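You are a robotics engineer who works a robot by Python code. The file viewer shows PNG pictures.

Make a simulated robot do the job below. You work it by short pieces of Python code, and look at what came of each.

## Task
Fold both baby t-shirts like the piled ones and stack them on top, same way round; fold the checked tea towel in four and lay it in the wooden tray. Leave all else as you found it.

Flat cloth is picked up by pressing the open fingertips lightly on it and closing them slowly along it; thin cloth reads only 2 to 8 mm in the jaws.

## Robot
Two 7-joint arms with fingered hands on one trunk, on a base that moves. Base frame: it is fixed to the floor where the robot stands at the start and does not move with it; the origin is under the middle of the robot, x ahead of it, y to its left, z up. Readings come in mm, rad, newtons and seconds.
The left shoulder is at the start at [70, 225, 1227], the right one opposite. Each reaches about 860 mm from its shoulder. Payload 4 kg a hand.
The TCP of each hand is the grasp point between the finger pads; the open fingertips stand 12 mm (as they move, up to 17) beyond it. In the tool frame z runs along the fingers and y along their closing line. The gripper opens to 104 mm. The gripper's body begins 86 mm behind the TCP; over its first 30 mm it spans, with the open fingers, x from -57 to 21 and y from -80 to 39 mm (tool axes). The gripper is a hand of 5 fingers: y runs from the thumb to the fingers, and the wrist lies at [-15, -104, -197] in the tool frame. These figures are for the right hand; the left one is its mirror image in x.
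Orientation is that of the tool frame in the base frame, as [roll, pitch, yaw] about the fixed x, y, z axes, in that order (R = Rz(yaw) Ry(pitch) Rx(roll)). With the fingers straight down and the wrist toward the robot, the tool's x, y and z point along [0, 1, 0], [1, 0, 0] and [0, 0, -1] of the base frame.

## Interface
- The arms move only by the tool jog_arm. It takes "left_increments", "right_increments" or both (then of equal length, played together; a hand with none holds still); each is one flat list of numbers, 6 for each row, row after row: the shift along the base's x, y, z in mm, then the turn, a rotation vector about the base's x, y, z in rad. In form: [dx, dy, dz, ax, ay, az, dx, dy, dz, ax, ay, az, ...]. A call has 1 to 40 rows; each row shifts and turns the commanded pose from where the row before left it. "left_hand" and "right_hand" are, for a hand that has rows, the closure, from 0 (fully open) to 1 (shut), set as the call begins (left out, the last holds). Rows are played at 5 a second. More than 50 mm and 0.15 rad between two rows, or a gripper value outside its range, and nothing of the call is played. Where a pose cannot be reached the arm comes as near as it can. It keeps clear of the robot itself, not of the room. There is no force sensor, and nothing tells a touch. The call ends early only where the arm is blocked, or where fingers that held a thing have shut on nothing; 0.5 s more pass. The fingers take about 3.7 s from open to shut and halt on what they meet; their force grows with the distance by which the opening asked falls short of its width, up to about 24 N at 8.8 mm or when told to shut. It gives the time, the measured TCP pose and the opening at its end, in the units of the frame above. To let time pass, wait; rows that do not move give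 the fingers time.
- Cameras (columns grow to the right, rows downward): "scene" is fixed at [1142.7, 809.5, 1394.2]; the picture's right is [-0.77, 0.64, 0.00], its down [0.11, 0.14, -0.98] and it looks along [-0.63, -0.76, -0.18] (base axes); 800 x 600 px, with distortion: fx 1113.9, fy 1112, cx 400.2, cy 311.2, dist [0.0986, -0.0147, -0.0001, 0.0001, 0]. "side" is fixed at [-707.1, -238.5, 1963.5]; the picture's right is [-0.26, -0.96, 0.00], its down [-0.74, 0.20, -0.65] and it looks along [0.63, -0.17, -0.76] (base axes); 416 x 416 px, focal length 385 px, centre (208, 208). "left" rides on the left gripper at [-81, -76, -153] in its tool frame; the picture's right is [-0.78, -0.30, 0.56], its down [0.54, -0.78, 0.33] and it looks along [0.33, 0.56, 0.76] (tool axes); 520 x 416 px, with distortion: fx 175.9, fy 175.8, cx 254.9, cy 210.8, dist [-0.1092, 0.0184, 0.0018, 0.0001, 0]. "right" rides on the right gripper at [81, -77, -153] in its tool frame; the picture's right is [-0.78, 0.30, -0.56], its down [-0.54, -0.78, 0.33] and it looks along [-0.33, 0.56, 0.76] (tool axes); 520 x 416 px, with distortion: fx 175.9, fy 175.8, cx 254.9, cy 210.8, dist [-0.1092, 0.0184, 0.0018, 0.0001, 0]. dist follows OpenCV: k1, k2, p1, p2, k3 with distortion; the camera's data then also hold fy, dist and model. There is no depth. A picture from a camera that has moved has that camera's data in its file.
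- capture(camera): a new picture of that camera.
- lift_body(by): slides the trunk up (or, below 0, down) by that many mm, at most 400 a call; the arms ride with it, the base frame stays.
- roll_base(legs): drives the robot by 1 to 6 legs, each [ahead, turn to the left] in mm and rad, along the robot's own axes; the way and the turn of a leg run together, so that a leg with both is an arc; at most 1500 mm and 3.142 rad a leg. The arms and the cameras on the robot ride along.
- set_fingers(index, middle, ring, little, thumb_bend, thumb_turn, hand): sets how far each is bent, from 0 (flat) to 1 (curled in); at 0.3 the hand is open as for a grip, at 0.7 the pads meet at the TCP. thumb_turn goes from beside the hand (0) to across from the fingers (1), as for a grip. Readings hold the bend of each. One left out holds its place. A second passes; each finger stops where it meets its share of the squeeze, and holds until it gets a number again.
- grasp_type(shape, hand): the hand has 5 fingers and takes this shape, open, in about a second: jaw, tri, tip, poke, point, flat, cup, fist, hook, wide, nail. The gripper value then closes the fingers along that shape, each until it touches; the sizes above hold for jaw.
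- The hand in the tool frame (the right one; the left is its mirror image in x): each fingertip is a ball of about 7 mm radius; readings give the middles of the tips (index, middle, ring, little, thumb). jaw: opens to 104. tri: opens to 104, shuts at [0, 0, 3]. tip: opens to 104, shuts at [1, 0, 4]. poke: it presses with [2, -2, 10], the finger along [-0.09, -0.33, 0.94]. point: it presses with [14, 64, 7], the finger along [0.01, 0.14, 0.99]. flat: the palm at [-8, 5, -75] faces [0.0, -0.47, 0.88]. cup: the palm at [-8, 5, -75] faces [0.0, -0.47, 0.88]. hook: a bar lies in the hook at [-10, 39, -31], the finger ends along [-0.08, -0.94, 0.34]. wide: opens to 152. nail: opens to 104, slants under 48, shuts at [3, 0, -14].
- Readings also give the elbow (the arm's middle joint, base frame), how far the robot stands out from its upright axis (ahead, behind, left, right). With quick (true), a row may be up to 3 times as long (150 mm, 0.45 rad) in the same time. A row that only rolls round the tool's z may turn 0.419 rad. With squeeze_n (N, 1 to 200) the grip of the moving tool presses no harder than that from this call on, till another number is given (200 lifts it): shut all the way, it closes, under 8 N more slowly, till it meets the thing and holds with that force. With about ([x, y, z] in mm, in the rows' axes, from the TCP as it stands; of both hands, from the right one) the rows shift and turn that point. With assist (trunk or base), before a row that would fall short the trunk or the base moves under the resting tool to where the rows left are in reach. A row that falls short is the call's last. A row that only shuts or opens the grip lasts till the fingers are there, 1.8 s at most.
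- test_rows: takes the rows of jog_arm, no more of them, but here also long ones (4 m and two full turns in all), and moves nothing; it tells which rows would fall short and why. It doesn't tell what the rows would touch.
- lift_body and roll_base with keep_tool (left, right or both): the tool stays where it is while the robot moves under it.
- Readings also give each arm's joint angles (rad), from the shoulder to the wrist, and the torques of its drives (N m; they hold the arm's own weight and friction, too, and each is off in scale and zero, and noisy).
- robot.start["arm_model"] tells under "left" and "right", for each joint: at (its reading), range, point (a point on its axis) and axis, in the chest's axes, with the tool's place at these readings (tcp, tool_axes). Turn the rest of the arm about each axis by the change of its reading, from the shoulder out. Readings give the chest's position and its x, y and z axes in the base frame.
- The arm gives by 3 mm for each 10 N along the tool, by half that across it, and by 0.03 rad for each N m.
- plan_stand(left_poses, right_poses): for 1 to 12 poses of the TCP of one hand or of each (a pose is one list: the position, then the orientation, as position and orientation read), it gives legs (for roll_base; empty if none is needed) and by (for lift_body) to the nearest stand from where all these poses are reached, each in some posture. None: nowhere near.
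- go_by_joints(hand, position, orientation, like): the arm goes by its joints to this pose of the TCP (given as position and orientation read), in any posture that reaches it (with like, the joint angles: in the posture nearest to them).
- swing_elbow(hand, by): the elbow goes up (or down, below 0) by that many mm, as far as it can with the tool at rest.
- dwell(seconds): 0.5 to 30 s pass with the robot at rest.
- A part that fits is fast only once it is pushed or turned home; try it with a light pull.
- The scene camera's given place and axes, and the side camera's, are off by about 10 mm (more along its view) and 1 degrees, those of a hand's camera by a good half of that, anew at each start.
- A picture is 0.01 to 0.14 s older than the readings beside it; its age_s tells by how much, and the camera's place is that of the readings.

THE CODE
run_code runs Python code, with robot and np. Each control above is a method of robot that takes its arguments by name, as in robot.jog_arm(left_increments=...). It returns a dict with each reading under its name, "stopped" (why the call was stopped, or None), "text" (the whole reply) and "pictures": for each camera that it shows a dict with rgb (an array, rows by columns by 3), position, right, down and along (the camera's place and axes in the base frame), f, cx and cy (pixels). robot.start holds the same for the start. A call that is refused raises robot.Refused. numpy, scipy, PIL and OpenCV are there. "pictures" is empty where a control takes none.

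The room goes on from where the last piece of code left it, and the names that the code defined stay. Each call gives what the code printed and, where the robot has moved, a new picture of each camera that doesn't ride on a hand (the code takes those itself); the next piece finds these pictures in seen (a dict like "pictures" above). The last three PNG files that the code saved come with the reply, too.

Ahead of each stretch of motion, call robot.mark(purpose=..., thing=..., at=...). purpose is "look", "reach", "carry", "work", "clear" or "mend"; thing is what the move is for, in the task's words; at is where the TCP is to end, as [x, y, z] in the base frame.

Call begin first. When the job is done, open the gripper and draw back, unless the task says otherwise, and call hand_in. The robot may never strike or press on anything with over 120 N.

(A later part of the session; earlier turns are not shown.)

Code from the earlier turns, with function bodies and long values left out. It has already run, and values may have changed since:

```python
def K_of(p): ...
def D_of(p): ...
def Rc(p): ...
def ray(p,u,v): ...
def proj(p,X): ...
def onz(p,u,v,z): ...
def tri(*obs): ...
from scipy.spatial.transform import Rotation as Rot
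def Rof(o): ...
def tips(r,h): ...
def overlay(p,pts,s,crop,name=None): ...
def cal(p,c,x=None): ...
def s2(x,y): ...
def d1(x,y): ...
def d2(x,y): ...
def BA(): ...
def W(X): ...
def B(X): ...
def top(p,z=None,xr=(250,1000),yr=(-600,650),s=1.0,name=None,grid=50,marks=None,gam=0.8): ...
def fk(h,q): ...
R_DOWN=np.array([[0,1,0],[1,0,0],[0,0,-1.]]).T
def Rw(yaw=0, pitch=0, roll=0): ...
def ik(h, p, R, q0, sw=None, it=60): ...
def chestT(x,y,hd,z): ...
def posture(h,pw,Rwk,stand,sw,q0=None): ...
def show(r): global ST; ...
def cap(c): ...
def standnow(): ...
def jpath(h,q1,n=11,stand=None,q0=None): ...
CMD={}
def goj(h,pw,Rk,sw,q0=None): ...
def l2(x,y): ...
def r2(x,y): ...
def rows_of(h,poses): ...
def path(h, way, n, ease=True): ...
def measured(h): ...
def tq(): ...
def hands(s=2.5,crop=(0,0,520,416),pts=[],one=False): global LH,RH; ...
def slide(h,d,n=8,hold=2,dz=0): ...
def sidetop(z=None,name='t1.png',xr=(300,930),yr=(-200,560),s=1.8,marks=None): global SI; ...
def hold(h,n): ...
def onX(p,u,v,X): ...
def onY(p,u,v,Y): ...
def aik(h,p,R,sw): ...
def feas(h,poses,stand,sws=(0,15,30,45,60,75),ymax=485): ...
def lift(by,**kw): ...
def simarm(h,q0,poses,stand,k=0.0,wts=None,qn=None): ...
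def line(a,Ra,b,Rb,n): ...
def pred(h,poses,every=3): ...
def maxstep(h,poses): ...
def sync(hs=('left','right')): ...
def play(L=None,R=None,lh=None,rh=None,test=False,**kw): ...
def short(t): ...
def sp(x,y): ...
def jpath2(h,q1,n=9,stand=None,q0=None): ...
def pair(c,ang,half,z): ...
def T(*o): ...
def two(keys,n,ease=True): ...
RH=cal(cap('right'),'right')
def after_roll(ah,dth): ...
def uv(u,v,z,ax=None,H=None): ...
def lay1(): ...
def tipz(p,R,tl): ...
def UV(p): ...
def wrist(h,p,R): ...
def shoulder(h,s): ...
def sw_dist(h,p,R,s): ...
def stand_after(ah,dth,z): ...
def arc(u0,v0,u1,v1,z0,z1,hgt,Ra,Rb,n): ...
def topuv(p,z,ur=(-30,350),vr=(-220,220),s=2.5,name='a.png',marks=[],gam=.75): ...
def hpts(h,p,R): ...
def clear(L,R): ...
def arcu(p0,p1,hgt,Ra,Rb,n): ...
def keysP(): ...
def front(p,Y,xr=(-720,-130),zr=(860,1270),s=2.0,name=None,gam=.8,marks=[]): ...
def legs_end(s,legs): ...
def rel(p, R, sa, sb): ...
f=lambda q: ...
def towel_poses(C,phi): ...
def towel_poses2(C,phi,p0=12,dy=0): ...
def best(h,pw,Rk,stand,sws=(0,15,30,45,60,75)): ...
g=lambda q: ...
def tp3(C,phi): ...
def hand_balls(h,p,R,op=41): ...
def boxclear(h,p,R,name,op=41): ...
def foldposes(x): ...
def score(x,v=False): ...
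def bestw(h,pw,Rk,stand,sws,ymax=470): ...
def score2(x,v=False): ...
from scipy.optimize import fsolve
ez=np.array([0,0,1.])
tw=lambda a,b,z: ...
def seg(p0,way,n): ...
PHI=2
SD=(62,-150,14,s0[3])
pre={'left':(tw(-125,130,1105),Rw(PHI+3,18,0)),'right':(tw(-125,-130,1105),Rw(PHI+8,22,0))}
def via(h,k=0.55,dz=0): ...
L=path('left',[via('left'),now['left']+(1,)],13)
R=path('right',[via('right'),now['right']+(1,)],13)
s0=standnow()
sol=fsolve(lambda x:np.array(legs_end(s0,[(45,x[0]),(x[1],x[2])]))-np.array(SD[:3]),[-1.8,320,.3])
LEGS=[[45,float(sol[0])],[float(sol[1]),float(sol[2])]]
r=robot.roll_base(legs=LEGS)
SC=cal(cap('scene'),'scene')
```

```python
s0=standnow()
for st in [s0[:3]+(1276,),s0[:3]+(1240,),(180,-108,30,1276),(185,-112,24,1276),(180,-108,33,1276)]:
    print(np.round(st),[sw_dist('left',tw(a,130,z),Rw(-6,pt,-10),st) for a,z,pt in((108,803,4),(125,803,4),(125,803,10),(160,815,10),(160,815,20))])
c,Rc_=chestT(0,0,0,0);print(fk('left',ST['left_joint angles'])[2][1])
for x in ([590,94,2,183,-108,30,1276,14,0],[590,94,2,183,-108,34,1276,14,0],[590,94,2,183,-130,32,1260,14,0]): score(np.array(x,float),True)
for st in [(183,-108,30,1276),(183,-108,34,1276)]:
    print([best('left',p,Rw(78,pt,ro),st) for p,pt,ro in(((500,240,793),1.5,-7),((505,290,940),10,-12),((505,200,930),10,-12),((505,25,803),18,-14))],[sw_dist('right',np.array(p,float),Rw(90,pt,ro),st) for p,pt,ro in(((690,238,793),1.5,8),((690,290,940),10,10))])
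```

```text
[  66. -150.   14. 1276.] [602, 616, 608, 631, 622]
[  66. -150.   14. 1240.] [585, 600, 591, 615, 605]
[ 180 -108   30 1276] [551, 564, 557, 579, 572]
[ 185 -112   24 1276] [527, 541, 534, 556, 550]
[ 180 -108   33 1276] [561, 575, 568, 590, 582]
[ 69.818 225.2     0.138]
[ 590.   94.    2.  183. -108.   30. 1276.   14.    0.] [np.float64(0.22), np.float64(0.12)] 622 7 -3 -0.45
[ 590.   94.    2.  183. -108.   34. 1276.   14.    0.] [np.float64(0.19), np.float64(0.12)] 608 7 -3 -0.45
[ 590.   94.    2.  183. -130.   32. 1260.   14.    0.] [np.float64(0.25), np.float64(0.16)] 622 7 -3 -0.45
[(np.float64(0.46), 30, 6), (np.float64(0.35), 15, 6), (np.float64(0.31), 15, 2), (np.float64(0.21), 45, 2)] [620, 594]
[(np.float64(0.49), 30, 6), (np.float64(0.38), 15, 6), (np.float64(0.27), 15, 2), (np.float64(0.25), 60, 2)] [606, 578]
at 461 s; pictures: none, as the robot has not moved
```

```python
robot.mark(purpose='carry',thing='checked tea towel',at=B(CMD['left'][0]-ez*78).tolist())
lift(-78)
way={h:[(tw(-92,-3+s*130,998),Rw(PHI+4-s*3,18,0)),(tw(20,-1+s*130,900),Rw(PHI-s*3,10,-s*5)),(tw(120,s*130,806),Rw(PHI-s*7,5,-s*12))] for h,s in(('left',1),('right',-1))}
L=path('left',way['left'],16);R=path('right',way['right'],16)
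print(maxstep('left',L),maxstep('right',R),clear(L,R).min());pred('left',L,4);pred('right',R,4)
print(boxclear('right',*R[-1],'tray',0),boxclear('right',*R[-1],'tray',30))
t=robot.test_rows(left_increments=rows_of('left',L),right_increments=rows_of('right',R))['text'];print(t[:300])
```

```text
t 463.1 stopped None
left W [ 448.4  215.  1027. ] yaw/pitch/roll [ 4.9 17.9 -0.2] open 0.0 elbow [  34.  396. 1176.] q [ 0.14  1.27 -0.42  2.41  0.42 -0.97  0.99]
right W [ 457.1  -44.2 1027.4] yaw/pitch/roll [ 9.9 22.1  0.1] open 0.0 elbow [ 350. -336.  992.] q [ 0.49  0.13 -1.21  2.28 -0.52 -1.97  1.02]
chest [  64.5 -150.7 1278.9] 14.1 base [  62.6 -151.5] 14.1
(np.float64(25.5), np.float64(0.032)) (np.float64(25.5), np.float64(0.031)) 46.0
    left 3 [498. 214. 981.] E [  69.  375. 1121.] [ 0.28  1.07 -0.56  2.19  0.44 -0.91  0.79]
    left 7 [571. 219. 917.] E [ 136.  348. 1087.] [ 0.49  0.86 -0.72  1.79  0.64 -0.81  0.51]
    left 11 [642. 222. 852.] E [ 212.  309. 1077.] [ 0.69  0.64 -0.85  1.27  0.97 -0.67  0.13]
    left 15 [690. 224. 806.] E [ 282.  253. 1081.] [ 0.84  0.4  -0.85  0.72  1.33 -0.64 -0.38]
    right 3 [506. -46. 981.] E [ 350. -359.  992.] [ 0.47  0.2  -1.07  2.14 -0.36 -1.79  1.07]
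    right 7 [580. -41. 917.] E [ 358. -369.  996.] [ 0.48  0.23 -0.95  1.86 -0.2  -1.51  1.12]
    right 11 [651. -38. 852.] E [ 375. -366. 1007.] [ 0.54  0.23 -0.88  1.51 -0.03 -1.15  1.09]
    right 15 [699. -36. 806.] E [ 393. -348. 1021.] [ 0.62  0.19 -0.86  1.18  0.11 -0.88  1.  ]
2.2955846011654195 4.159482181571519
every row is in reach
left fingertips at the last pose, as now bent (base frame): [[-344.0, -642.0, 803.0], [-333.0, -654.0, 802.0], [-316.0, -662.0, 803.0], [-308.0, -678.0, 810.0], [-330.0, -636.0, 803.0]]
right fingertips at the last pose, as now bent (base frame): [[-522.0, -474.0, 804.0], [-534
at 463 s; pictures: scene, side
```

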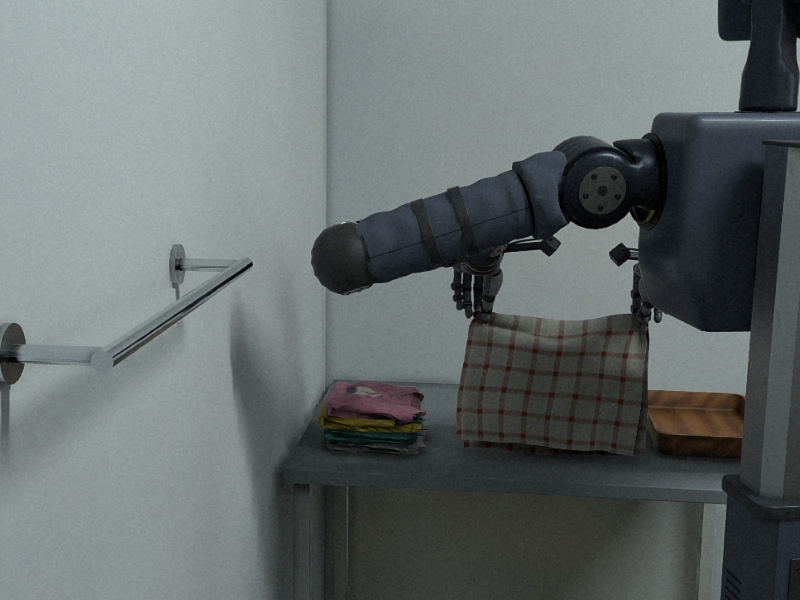

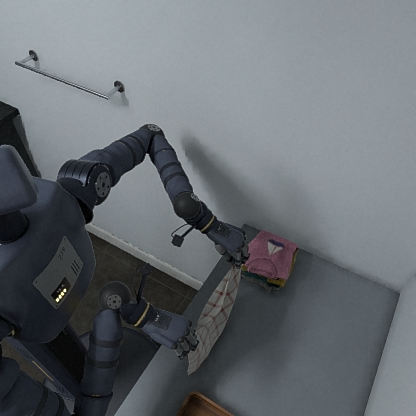

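```python
way={h:[(tw(-92,-3+s*130,998),Rw(PHI+4-s*3,18,0)),(tw(20,s*131,900),Rw(PHI-s*3,10,-s*5)),(tw(122,4+s*131,806),Rw(PHI-s*7,5,-s*14))] for h,s in(('left',1),('right',-1))}
L=path('left',way['left'],17);R=path('right',way['right'],17)
print(boxclear('right',*R[-1],'tray',0))
robot.mark(purpose='carry',thing='checked tea towel',at=B(L[-1][0]).tolist())
r=play(L,R)
SC=cal(cap('scene'),'scene');hands(2);sidetop(786,'top.png',(400,800),(-140,340),2.5)
```

```text
4.207961453932105
t 467.3 stopped None
left W [691.1 229.2 806.4] yaw/pitch/roll [ -4.8   5.2 -13.8] open 0.0 elbow [ 285.  250. 1081.] q [ 0.84  0.38 -0.78  0.67  1.37 -0.67 -0.47]
right W [700.8 -33.3 806.3] yaw/pitch/roll [ 8.9  5.2 13.8] open 0.0 elbow [ 391. -349. 1019.] q [ 0.61  0.18 -0.84  1.18  0.12 -0.85  0.99]
chest [  64.8 -150.9 1279.1] 14.1 base [  62.6 -151.5] 14.1
left err [-1.1  0.   0.4] [ 0.2 -0.2  0.2] tipsW z [803.1 800.5 801.3 807.5 803.3]
right err [-0.5 -0.6  0.3] [-0.2 -0.2 -0.1] tipsW z [803.2 800.9 801.  809.3 805. ]
at 467 s; pictures: scene, side, left.png, right.png, top.png
```

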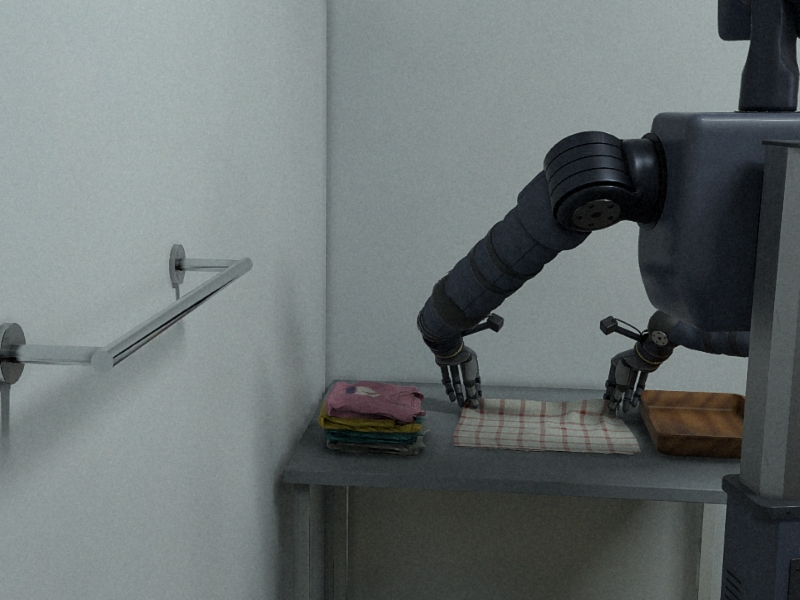

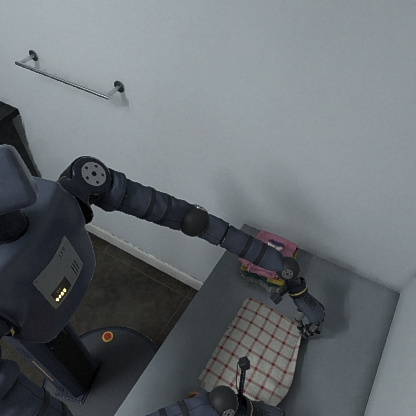

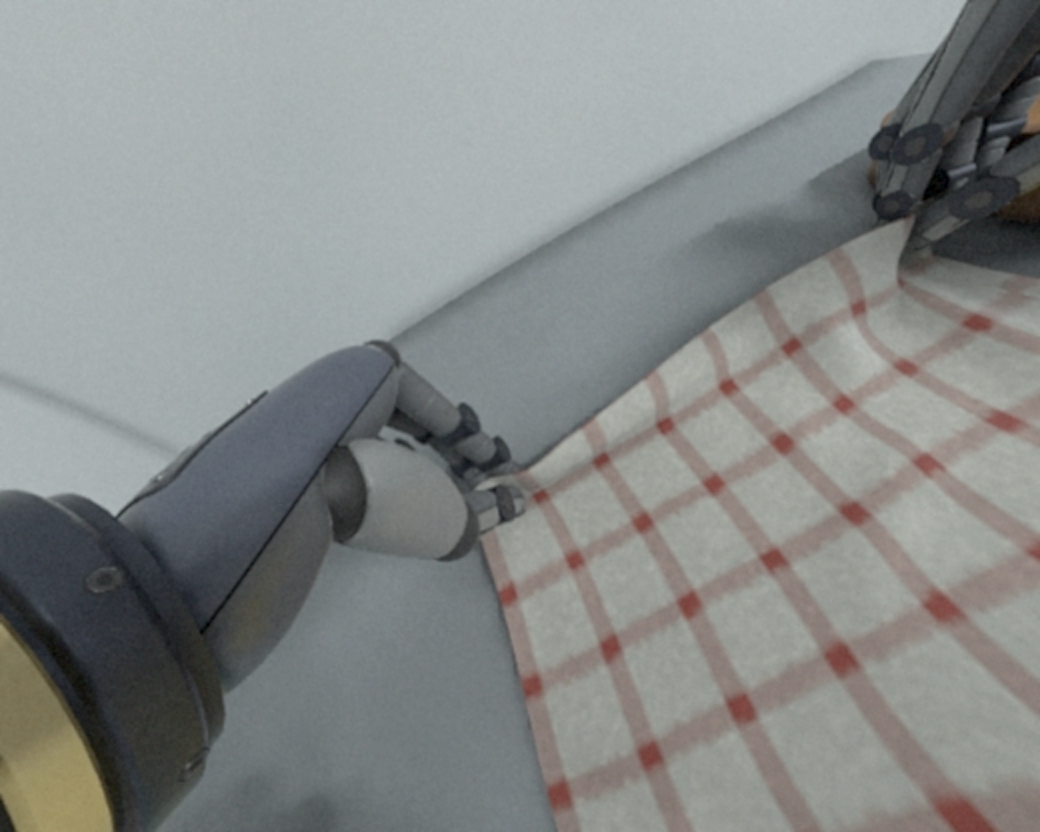

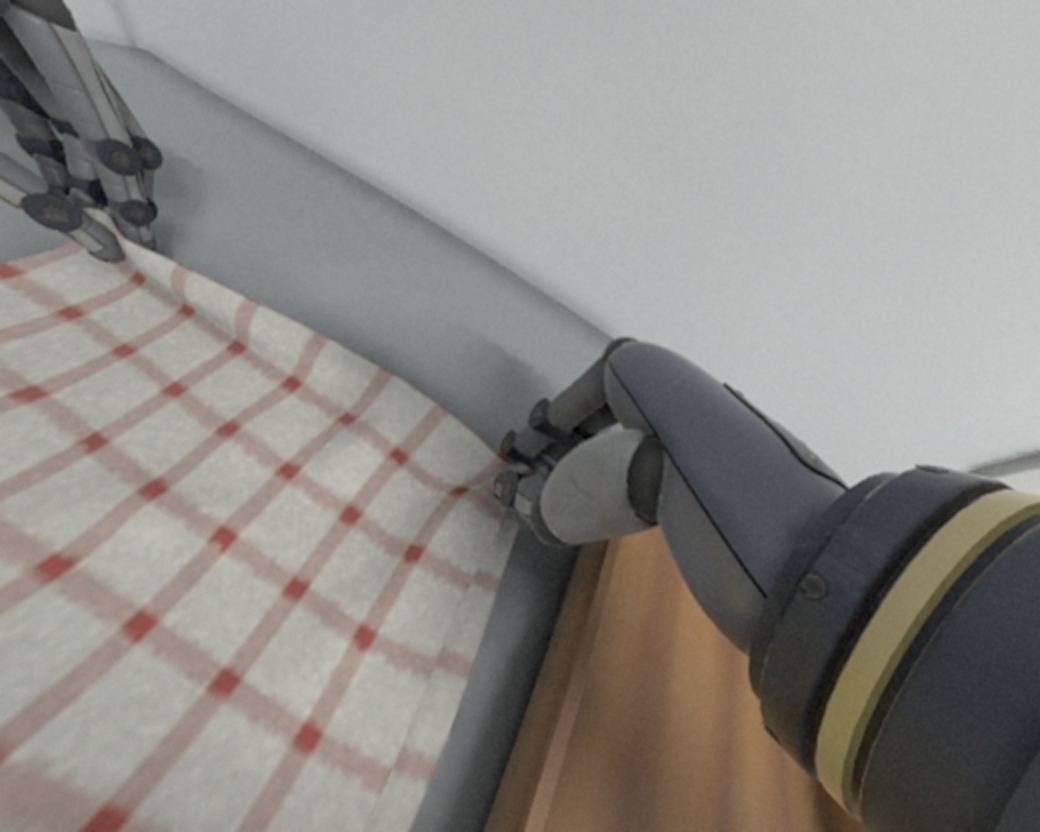

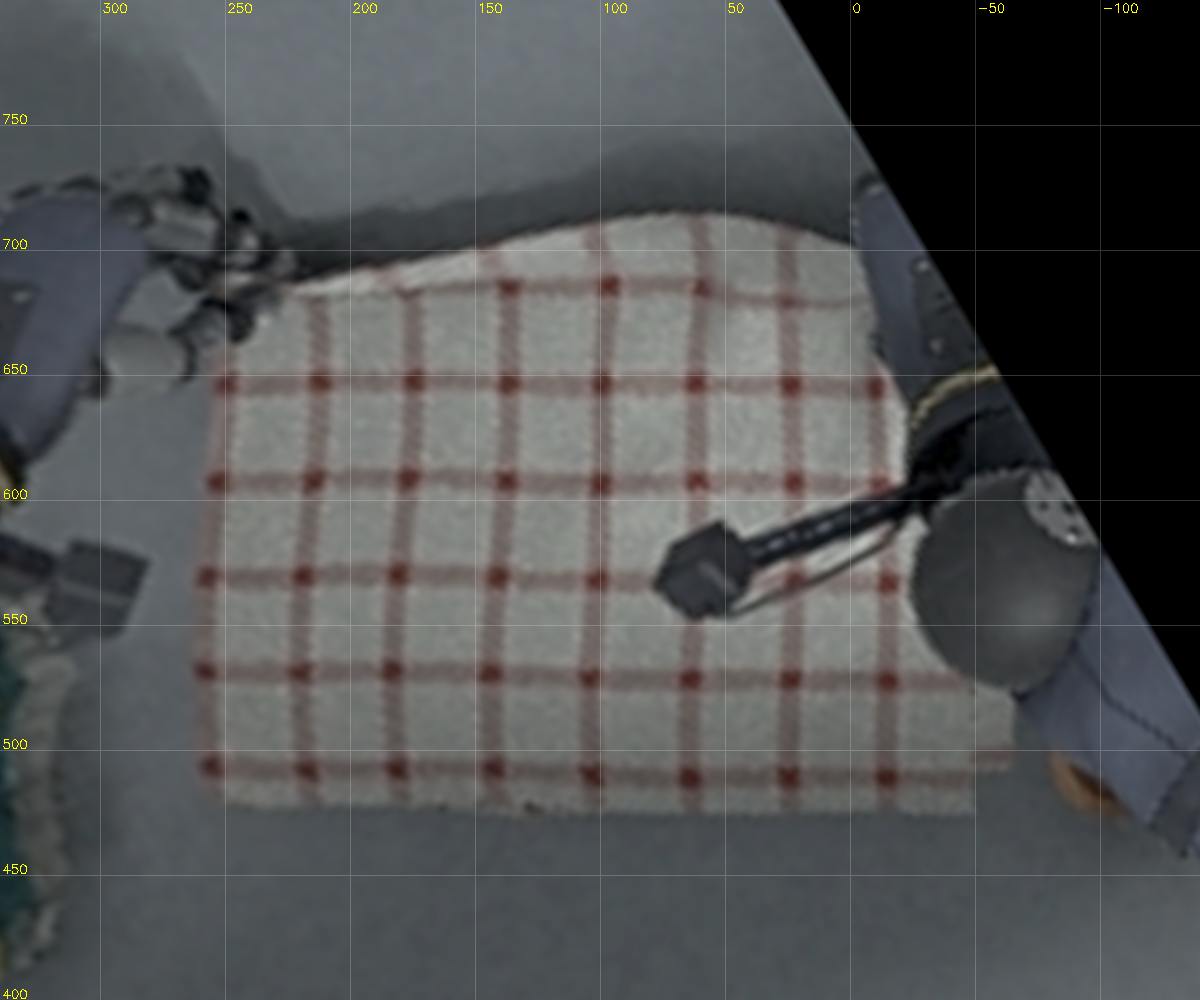

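```python
def rel_path(h,s,adv,zs,pitches,op_end=30,yaw=None,roll=None):
    p0,R0=CMD[h];e=Rot.from_matrix(R0@R_DOWN.T).as_euler('xyz',degrees=True);yaw=e[2] if yaw is None else yaw;roll=e[0] if roll is None else roll
    th0=p0+R0@np.array([0,-7,3.]);d=np.array([np.cos(np.radians(PHI)),np.sin(np.radians(PHI)),0]);o=[]
    for i,(a,z,pt) in enumerate(zip(adv,zs,pitches)):
        op=min(op_end,5.6*(i+1));R=Rw(yaw,pt,roll);th=th0+d*a;th[2]=z
        o.append((th-R@np.array([0,-(7+op/2),3.]),R))
    return o
adv=[1,3,6,10,15,20,25,27,26];zs=[803,802,801,800,800,800,803,815,840];pt=[6,8,10,12,14,16,18,20,20]
L=rel_path('left',1,adv,zs,pt);R=rel_path('right',-1,adv,zs,pt)
print([sw_dist('left',*x,standnow()) for x in L],[round(boxclear('right',*x,'tray',min(30,5.6*(i+1)))) for i,x in enumerate(R)])
print(robot.test_rows(left_increments=rows_of('left',L),right_increments=rows_of('right',R))['text'][:200])
SF=(183,-110,33,1279)
s0=standnow()
sol=fsolve(lambda x:np.array(legs_end(s0,[(x[0],x[1])]))[[0,2]]-np.array(SF)[[0,2]],[120,.3]);print(sol,legs_end(s0,[sol]))
```

```text
[621, 623, 625, 628, 631, 634, 635, 629, 616] [5, 6, 7, 8, 10, 11, 11, 17, 37]
every row is in reach
left fingertips at the last pose, as now bent (base frame): [[-370.0, -674.0, 850.0], [-360.0, -686.0, 848.0], [-343.0, -694.0, 846.0], [-334.0, -710.0, 853.0], [-357.0, -669.0, 
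[129.486   0.331] (np.float64(182.99999999999994), np.float64(-99.45044023825338), np.float64(33.0))
at 467 s; pictures: scene, side
```

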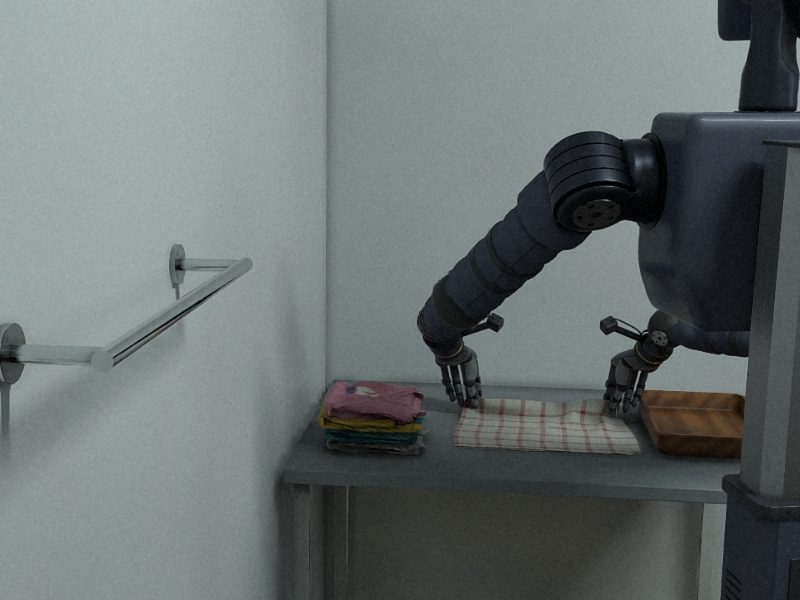

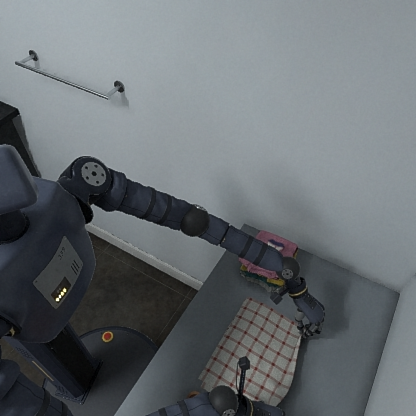

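```python
adv=[0,1,4,8,13,18,22,22,18];zs=[803,802,801,800,800,800,803,816,842];pt=[6,8,10,12,15,18,20,20,20]
L=rel_path('left',1,adv,zs,pt,40);R=rel_path('right',-1,adv,zs,pt,40)
print([sw_dist('left',*x,standnow()) for x in L])
robot.mark(purpose='clear',thing='checked tea towel',at=B(L[-1][0]).tolist())
r=play(L,R,lh=.61,rh=.61)
SC=cal(cap('scene'),'scene');hands(2);sidetop(786,'top.png',(400,800),(-140,340),2.5)
```

```text
[621, 621, 623, 626, 629, 632, 633, 627, 611]
t 470.5 stopped None
left W [726.2 227.7 854.7] yaw/pitch/roll [ -5.   19.9 -14.1] open 41.4 elbow [ 273.  253. 1073.] q [ 0.79  0.4  -0.68  0.76  1.53 -0.53 -0.69]
right W [735.9 -30.3 854.7] yaw/pitch/roll [ 8.9 20.  14.2] open 40.7 elbow [ 386. -355. 1015.] q [ 0.58  0.2  -0.81  1.25 -0.15 -0.73  1.11]
chest [  64.9 -150.7 1278.9] 14.1 base [  62.6 -151.5] 14.1
left err [-1.6 -0.6  0.7] [-0.1  0.1 -0. ] tipsW z [861.6 857.9 858.2 865.7 842.4]
right err [-0.9 -1.   0.7] [ 0.2  0.  -0.1] tipsW z [861.8 857.9 858.8 865.9 842.5]
at 471 s; pictures: scene, side, left.png, right.png, top.png
```

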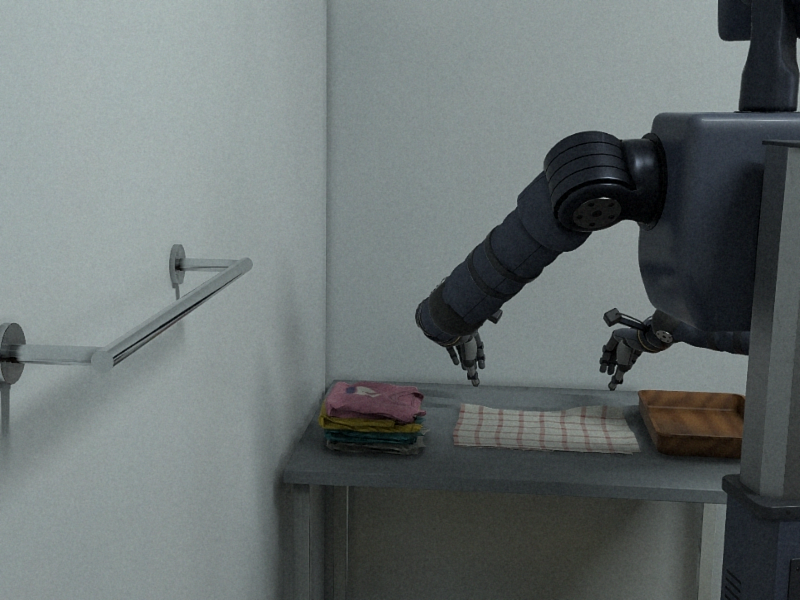

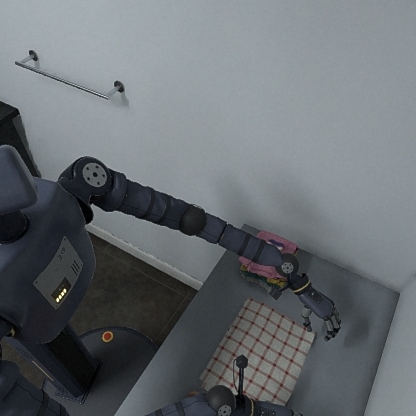

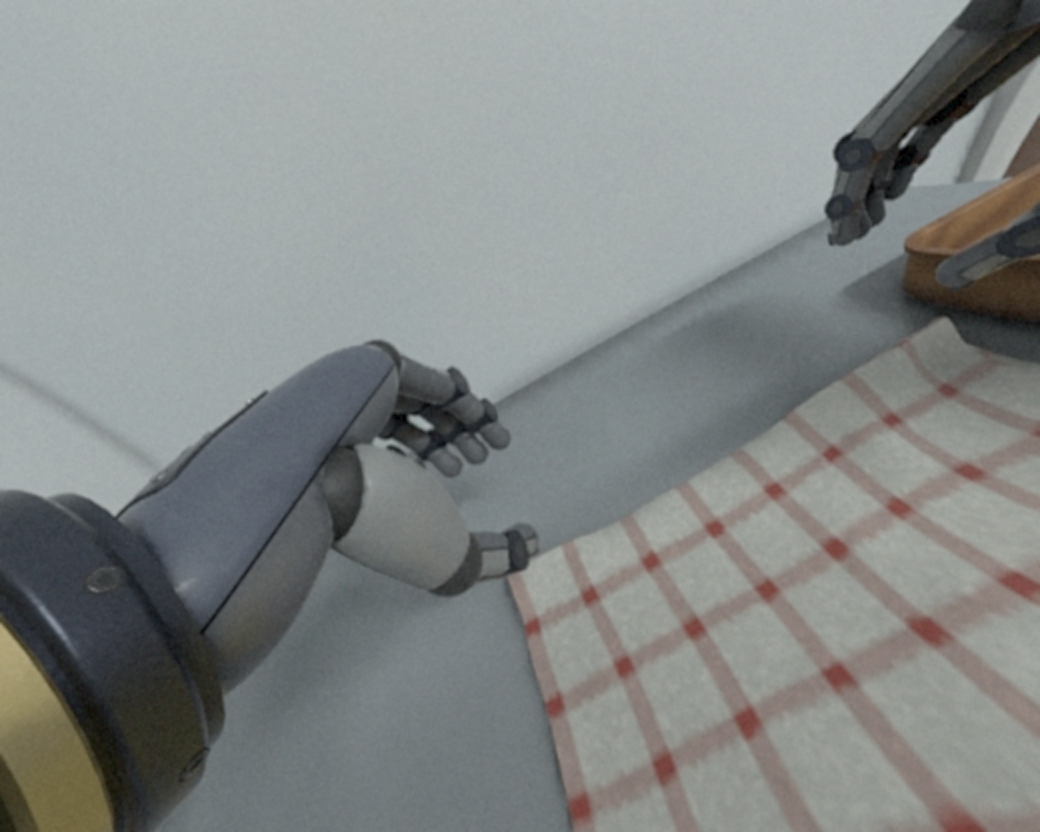

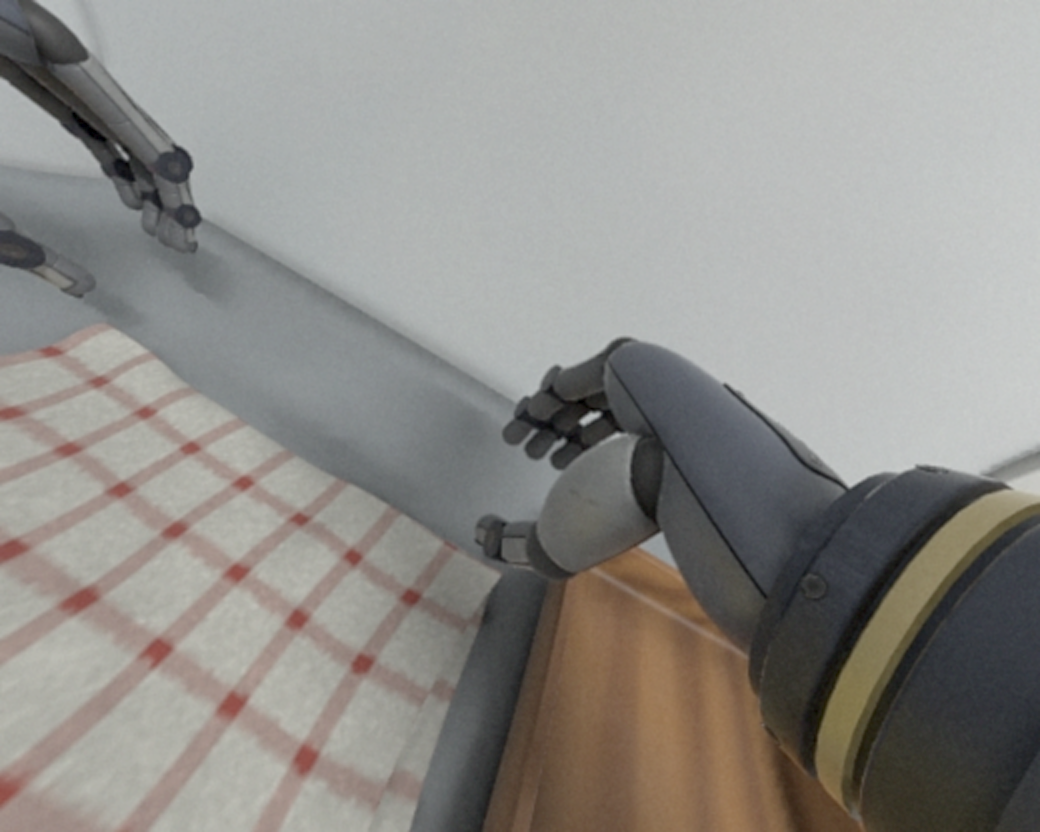

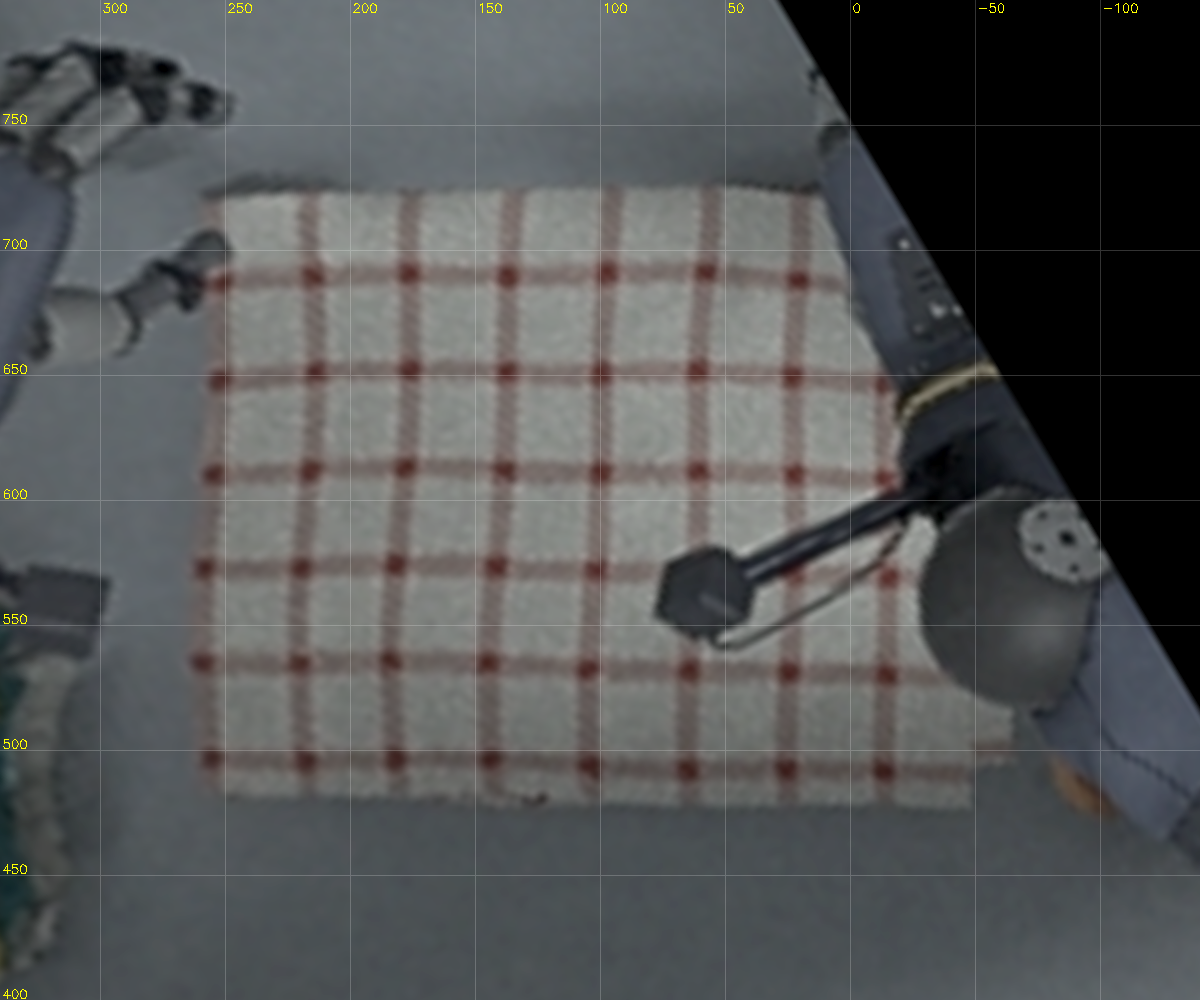

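```python
overlay(SC,[],7,(410,380,660,470),'scene.png')
top(LH,786,(440,760),(60,360),3,'t1.png');top(RH,786,(440,800),(-140,160),3,'t2.png');
```

```text
at 471 s; pictures: scene.png, t1.png, t2.png
```

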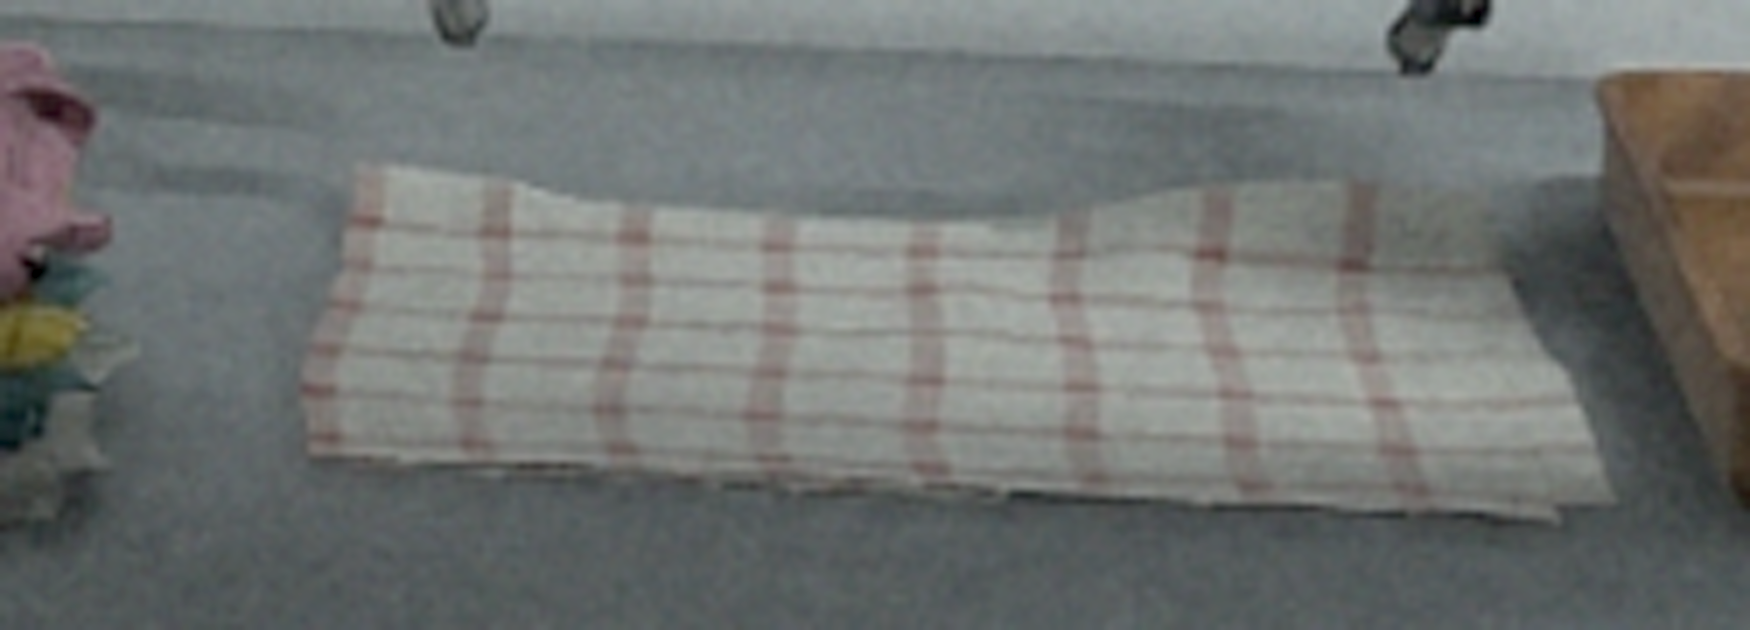

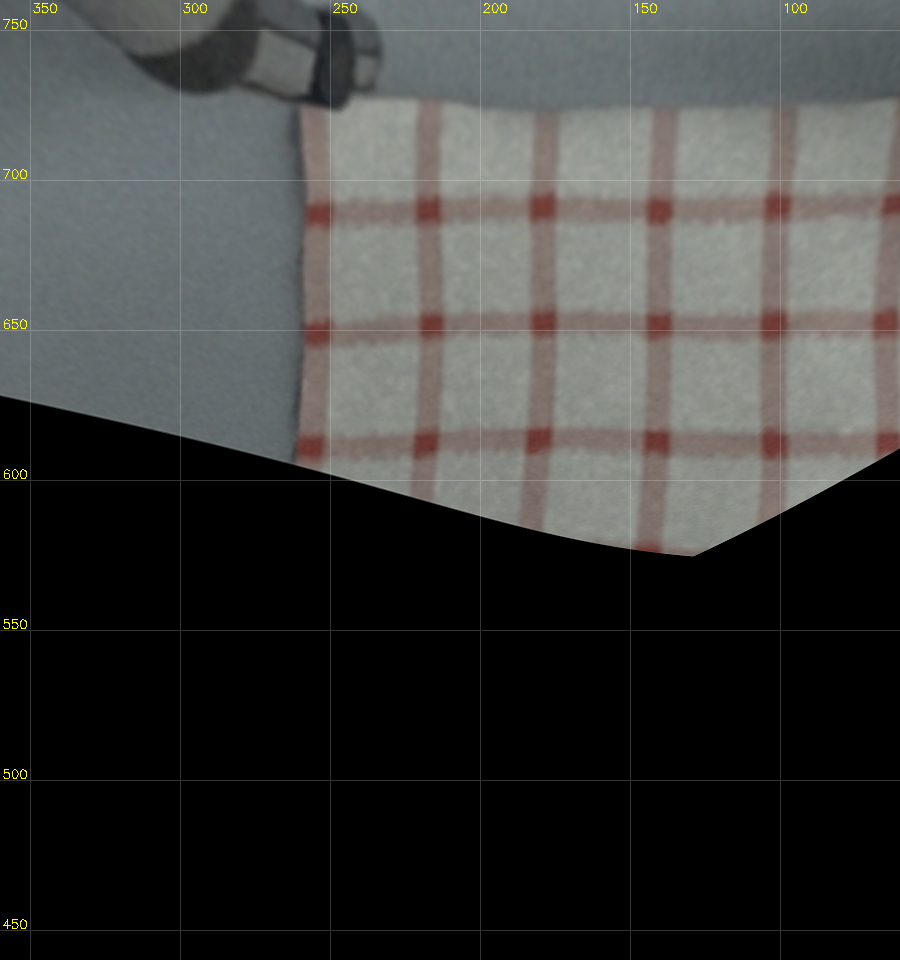

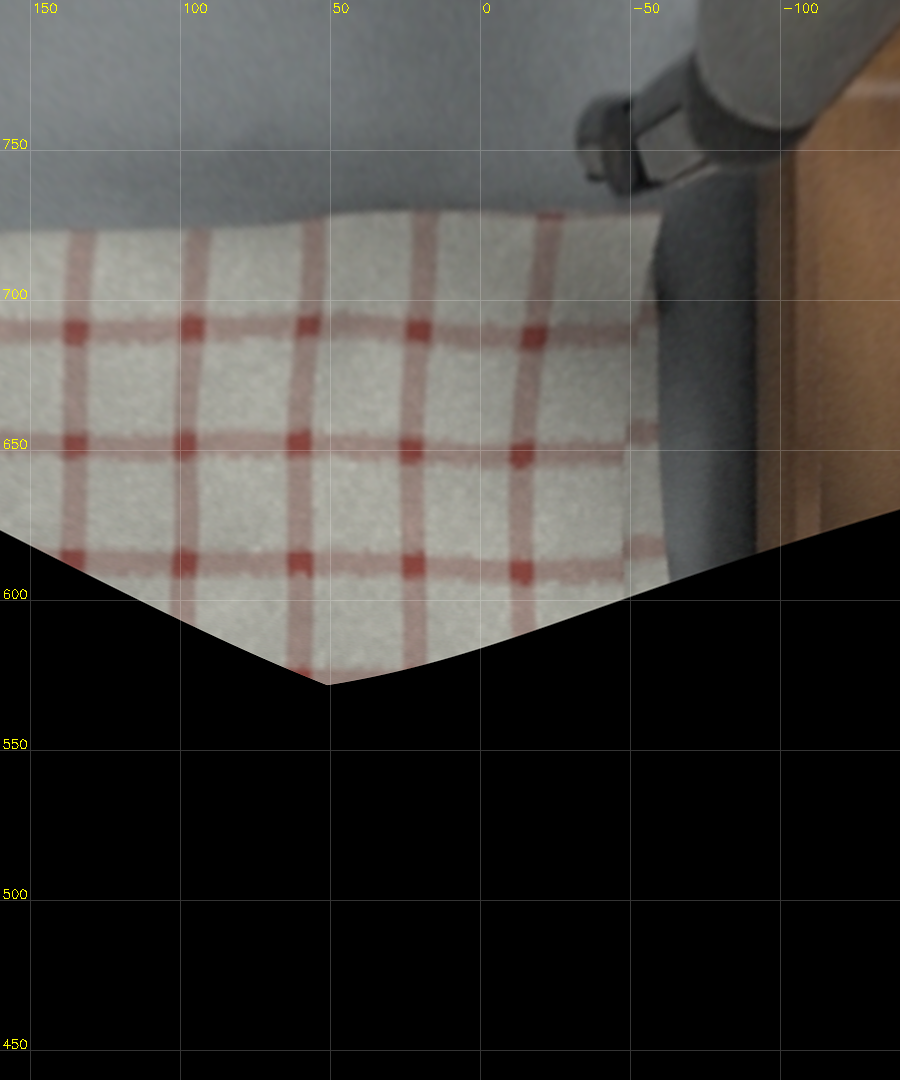

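```python
s0=standnow();LEG=[[129.5,.331]];SF=legs_end(s0,LEG)+(s0[3],);print(SF)
PL=np.array([505,245,793.]);PR=np.array([697,250,793.]);RL=Rw(80,1.5,-7);RR=Rw(88,1.5,8)
print('pile',boxclear('left',PL,RL,'pile'),sw_dist('right',PR,RR,SF))
pre={'left':rel(PL+[0,-15,115],Rw(78,6,-9),SF,s0),'right':rel(PR+[0,-15,115],Rw(86,6,8),SF,s0)}
L=path('left',[pre['left']],14);R=path('right',[pre['right']],14)
print(maxstep('left',L),maxstep('right',R),clear(L,R));pred('left',L,4);pred('right',R,4)
for h,X,P0,R0,s in(('left',L,PL,RL,1),('right',R,PR,RR,-1)):
    q=simarm(h,ST[h+'_joint angles'],X,s0)[-1][0]
    yw=80 if s>0 else 88
    D=seg(rel(*pre[h],s0,SF),[(P0,R0)],5)
    D+=seg(D[-1],[(P0+[0,-15,130],Rw(yw,8,-s*10))],5)
    D+=seg(D[-1],[(np.array([P0[0],130,905]),Rw(yw-2*s,14,-s*12)),(np.array([P0[0],25,805]),Rw(yw-2*s,18,-s*13))],12)
    o=simarm(h,q,D,SF)
    for i in (0,4,9,13,17,21): print(h,i,D[i][0].round(0),o[i][1].round(0),o[i][0].round(2),sw_dist(h,*D[i],SF))
    if s>0: DL=D
print(clear(DL,D))
```

```text
(np.float64(183.07261980945145), np.float64(-99.2143657296726), np.float64(33.01768244392877), np.float64(1278.9))
pile 1.40660680357081 614
(np.float64(27.5), np.float64(0.103)) (np.float64(8.7), np.float64(0.091)) [138. 125. 110.  94.  78.  62.  49.  38.  30.  26.  25.  26.  28.  31.]
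    left 3 [667. 187. 867.] E [ 201.  278. 1040.] [ 0.55  0.54 -0.71  1.38  0.49 -0.61  0.6 ]
    left 7 [580. 127. 886.] E [150. 214. 983.] [ 0.28  0.37 -0.58  1.84 -0.12 -1.2   1.07]
    left 11 [501.  73. 903.] E [135. 140. 958.] [ 0.16  0.16 -0.67  2.02 -0.49 -1.68  1.27]
    left 13 [476.  56. 908.] E [132. 116. 954.] [ 0.14  0.09 -0.71  2.04 -0.6  -1.82  1.32]
    right 3 [718. -23. 867.] E [ 412. -383. 1039.] [ 0.68  0.31 -0.95  1.31  0.21 -0.69  0.85]
    right 7 [691. -13. 886.] E [ 452. -404. 1088.] [ 0.88  0.41 -1.17  1.32  0.77 -0.63  0.42]
    right 11 [667.  -4. 903.] E [ 474. -396. 1120.] [ 1.02  0.4  -1.27  1.26  1.27 -0.7  -0.08]
    right 13 [660.  -2. 908.] E [ 478. -388. 1126.] [ 1.04  0.38 -1.27  1.23  1.38 -0.77 -0.23]
left 0 [505. 232. 891.] [154. 174. 954.] [ 0.12  0.1  -0.7   2.   -0.58 -1.78  1.35] 379
left 4 [505. 245. 793.] [140. 172. 952.] [ 0.08  0.12 -0.66  1.75 -0.52 -1.56  1.48] 442
left 9 [505. 230. 923.] [166. 173. 955.] [ 0.15  0.08 -0.73  2.06 -0.65 -1.86  1.33] 364
left 13 [505. 155. 912.] [162. 137. 951.] [ 0.09  0.   -0.95  2.   -0.85 -1.87  1.45] 380
left 17 [505.  73. 868.] [159.  94. 953.] [ 0.02 -0.1  -1.13  1.76 -1.01 -1.84  1.66] 438
left 21 [505.  25. 805.] [163.  65. 958.] [-0.02 -0.18 -1.19  1.46 -1.06 -1.76  1.9 ] 504
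right 0 [697. 237. 891.] [ 646. -182. 1120.] [ 1.02  0.36 -1.28  1.17  1.39 -0.75 -0.27] 556
right 4 [697. 250. 793.] [ 604. -121. 1092.] [ 0.95  0.13 -1.25  0.72  1.52 -0.71 -0.64] 614
right 9 [697. 235. 923.] [ 653. -193. 1127.] [ 1.04  0.4  -1.24  1.22  1.48 -0.79 -0.33] 548
right 13 [697. 159. 913.] [ 650. -276. 1114.] [ 0.91  0.62 -1.17  1.43  1.6  -0.74 -0.48] 510
right 17 [697.  74. 870.] [ 622. -349. 1098.] [ 0.69  0.8  -1.05  1.49  1.83 -0.69 -0.82] 497
right 21 [697.  25. 805.] [ 593. -369. 1072.] [ 0.5   0.79 -0.94  1.36  2.02 -0.71 -1.18] 524
[30. 28. 26. 24. 22. 25. 29. 33. 37. 40. 42. 46. 51. 56. 62. 64. 65. 67. 68. 69. 70. 71.]
at 471 s; pictures: none, as the robot has not moved
```

```python
for nm,(u,v) in dict(grey=(135,350),grey2=(108,462),teal=(105,275),teal2=(88,380),yel=(88,325),pink=(108,230)).items():
    print(nm,[onX(SC,410+u/7-.5,380+v/7-.5,X)[1:].tolist() for X in (430,500,560)])
PL=np.array([505,241,793.]);RL=Rw(87,1.5,-7)
c,rr=hand_balls('left',PL,RL,41);i=np.argsort(-(c[:,1]+rr))[:6];print(np.c_[c[i],c[i,1]+rr[i]].round(0))
```

```text
grey [[302.0, 827.0], [305.5, 805.5], [308.5, 787.2]]
grey2 [[308.1, 798.3], [311.8, 775.7], [315.0, 756.4]]
teal [[309.7, 845.6], [313.5, 824.9], [316.7, 807.2]]
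teal2 [[313.4, 818.9], [317.3, 797.2], [320.6, 778.5]]
yel [[313.6, 832.8], [317.5, 811.6], [320.9, 793.5]]
pink [[309.2, 857.0], [312.9, 836.7], [316.2, 819.4]]
[[493. 292. 826. 301.]
 [475. 292. 827. 301.]
 [510. 292. 828. 301.]
 [459. 282. 836. 291.]
 [496. 283. 796. 291.]
 [478. 283. 798. 291.]]
at 471 s; pictures: none, as the robot has not moved
```

```python
pre={'left':rel(PL+[0,-22,110],Rw(80,6,-10),SF,s0),'right':rel(PR+[0,-22,110],Rw(86,6,8),SF,s0)}
L=path('left',[pre['left']],13);R=path('right',[pre['right']],13)
print(maxstep('left',L),maxstep('right',R),clear(L,R).min())
t=robot.test_rows(left_increments=rows_of('left',L),right_increments=rows_of('right',R))['text']
if 'every row is in reach' in t:
    robot.mark(purpose='reach',thing='checked tea towel',at=B(PL).tolist())
    r=play(L,R)
    if not r['stopped']:
        r=robot.roll_base(legs=LEG);show(r);sync()
    SC=cal(cap('scene'),'scene');hands(2)
    top(LH,786,(430,760),(60,380),3,'t1.png');top(RH,786,(430,780),(60,380),3,'t2.png')
else: print(t)
```

```text
(np.float64(30.5), np.float64(0.115)) (np.float64(9.2), np.float64(0.098)) 24.0
t 473.8 stopped None
left W [471.7  44.8 903.7] yaw/pitch/roll [ 60.9   5.9 -10.2] open 41.4 elbow [129. 111. 954.] q [ 0.13  0.08 -0.75  2.03 -0.63 -1.83  1.38]
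right W [656.5  -8.8 903. ] yaw/pitch/roll [67.2  6.2  8. ] open 40.7 elbow [ 476. -396. 1123.] q [ 1.03  0.41 -1.27  1.25  1.38 -0.75 -0.24]
chest [  64.7 -150.7 1279.2] 14.1 base [  62.6 -151.5] 14.1
left err [-1.1 -0.8  0.7] [-0.2 -0.1 -0.2] tipsW z [903.8 900.6 902.  910.6 897.9]
right err [-0.7 -0.5  0. ] [ 0.2 -0.1  0.2] tipsW z [903.  900.6 902.9 912.  897.2]
t 477.3 stopped stopped in leg 1: the robot was blocked (the scanner: something stands in the base's way); the commanded pose is now the measured one
left W [491.9 111.1 903.6] yaw/pitch/roll [ 68.3   5.9 -10.1] open 41.4 elbow [144. 132. 954.] q [ 0.13  0.08 -0.75  2.03 -0.63 -1.83  1.38]
right W [681.6  81.4 903.5] yaw/pitch/roll [74.5  6.2  8.1] open 40.7 elbow [ 552. -326. 1123.] q [ 1.03  0.41 -1.27  1.25  1.38 -0.75 -0.24]
chest [ 113.2 -135.2 1279.2] 21.4 base [ 112.7 -135.3] 21.6
at 477 s; pictures: scene, side, right.png, t1.png, t2.png
```

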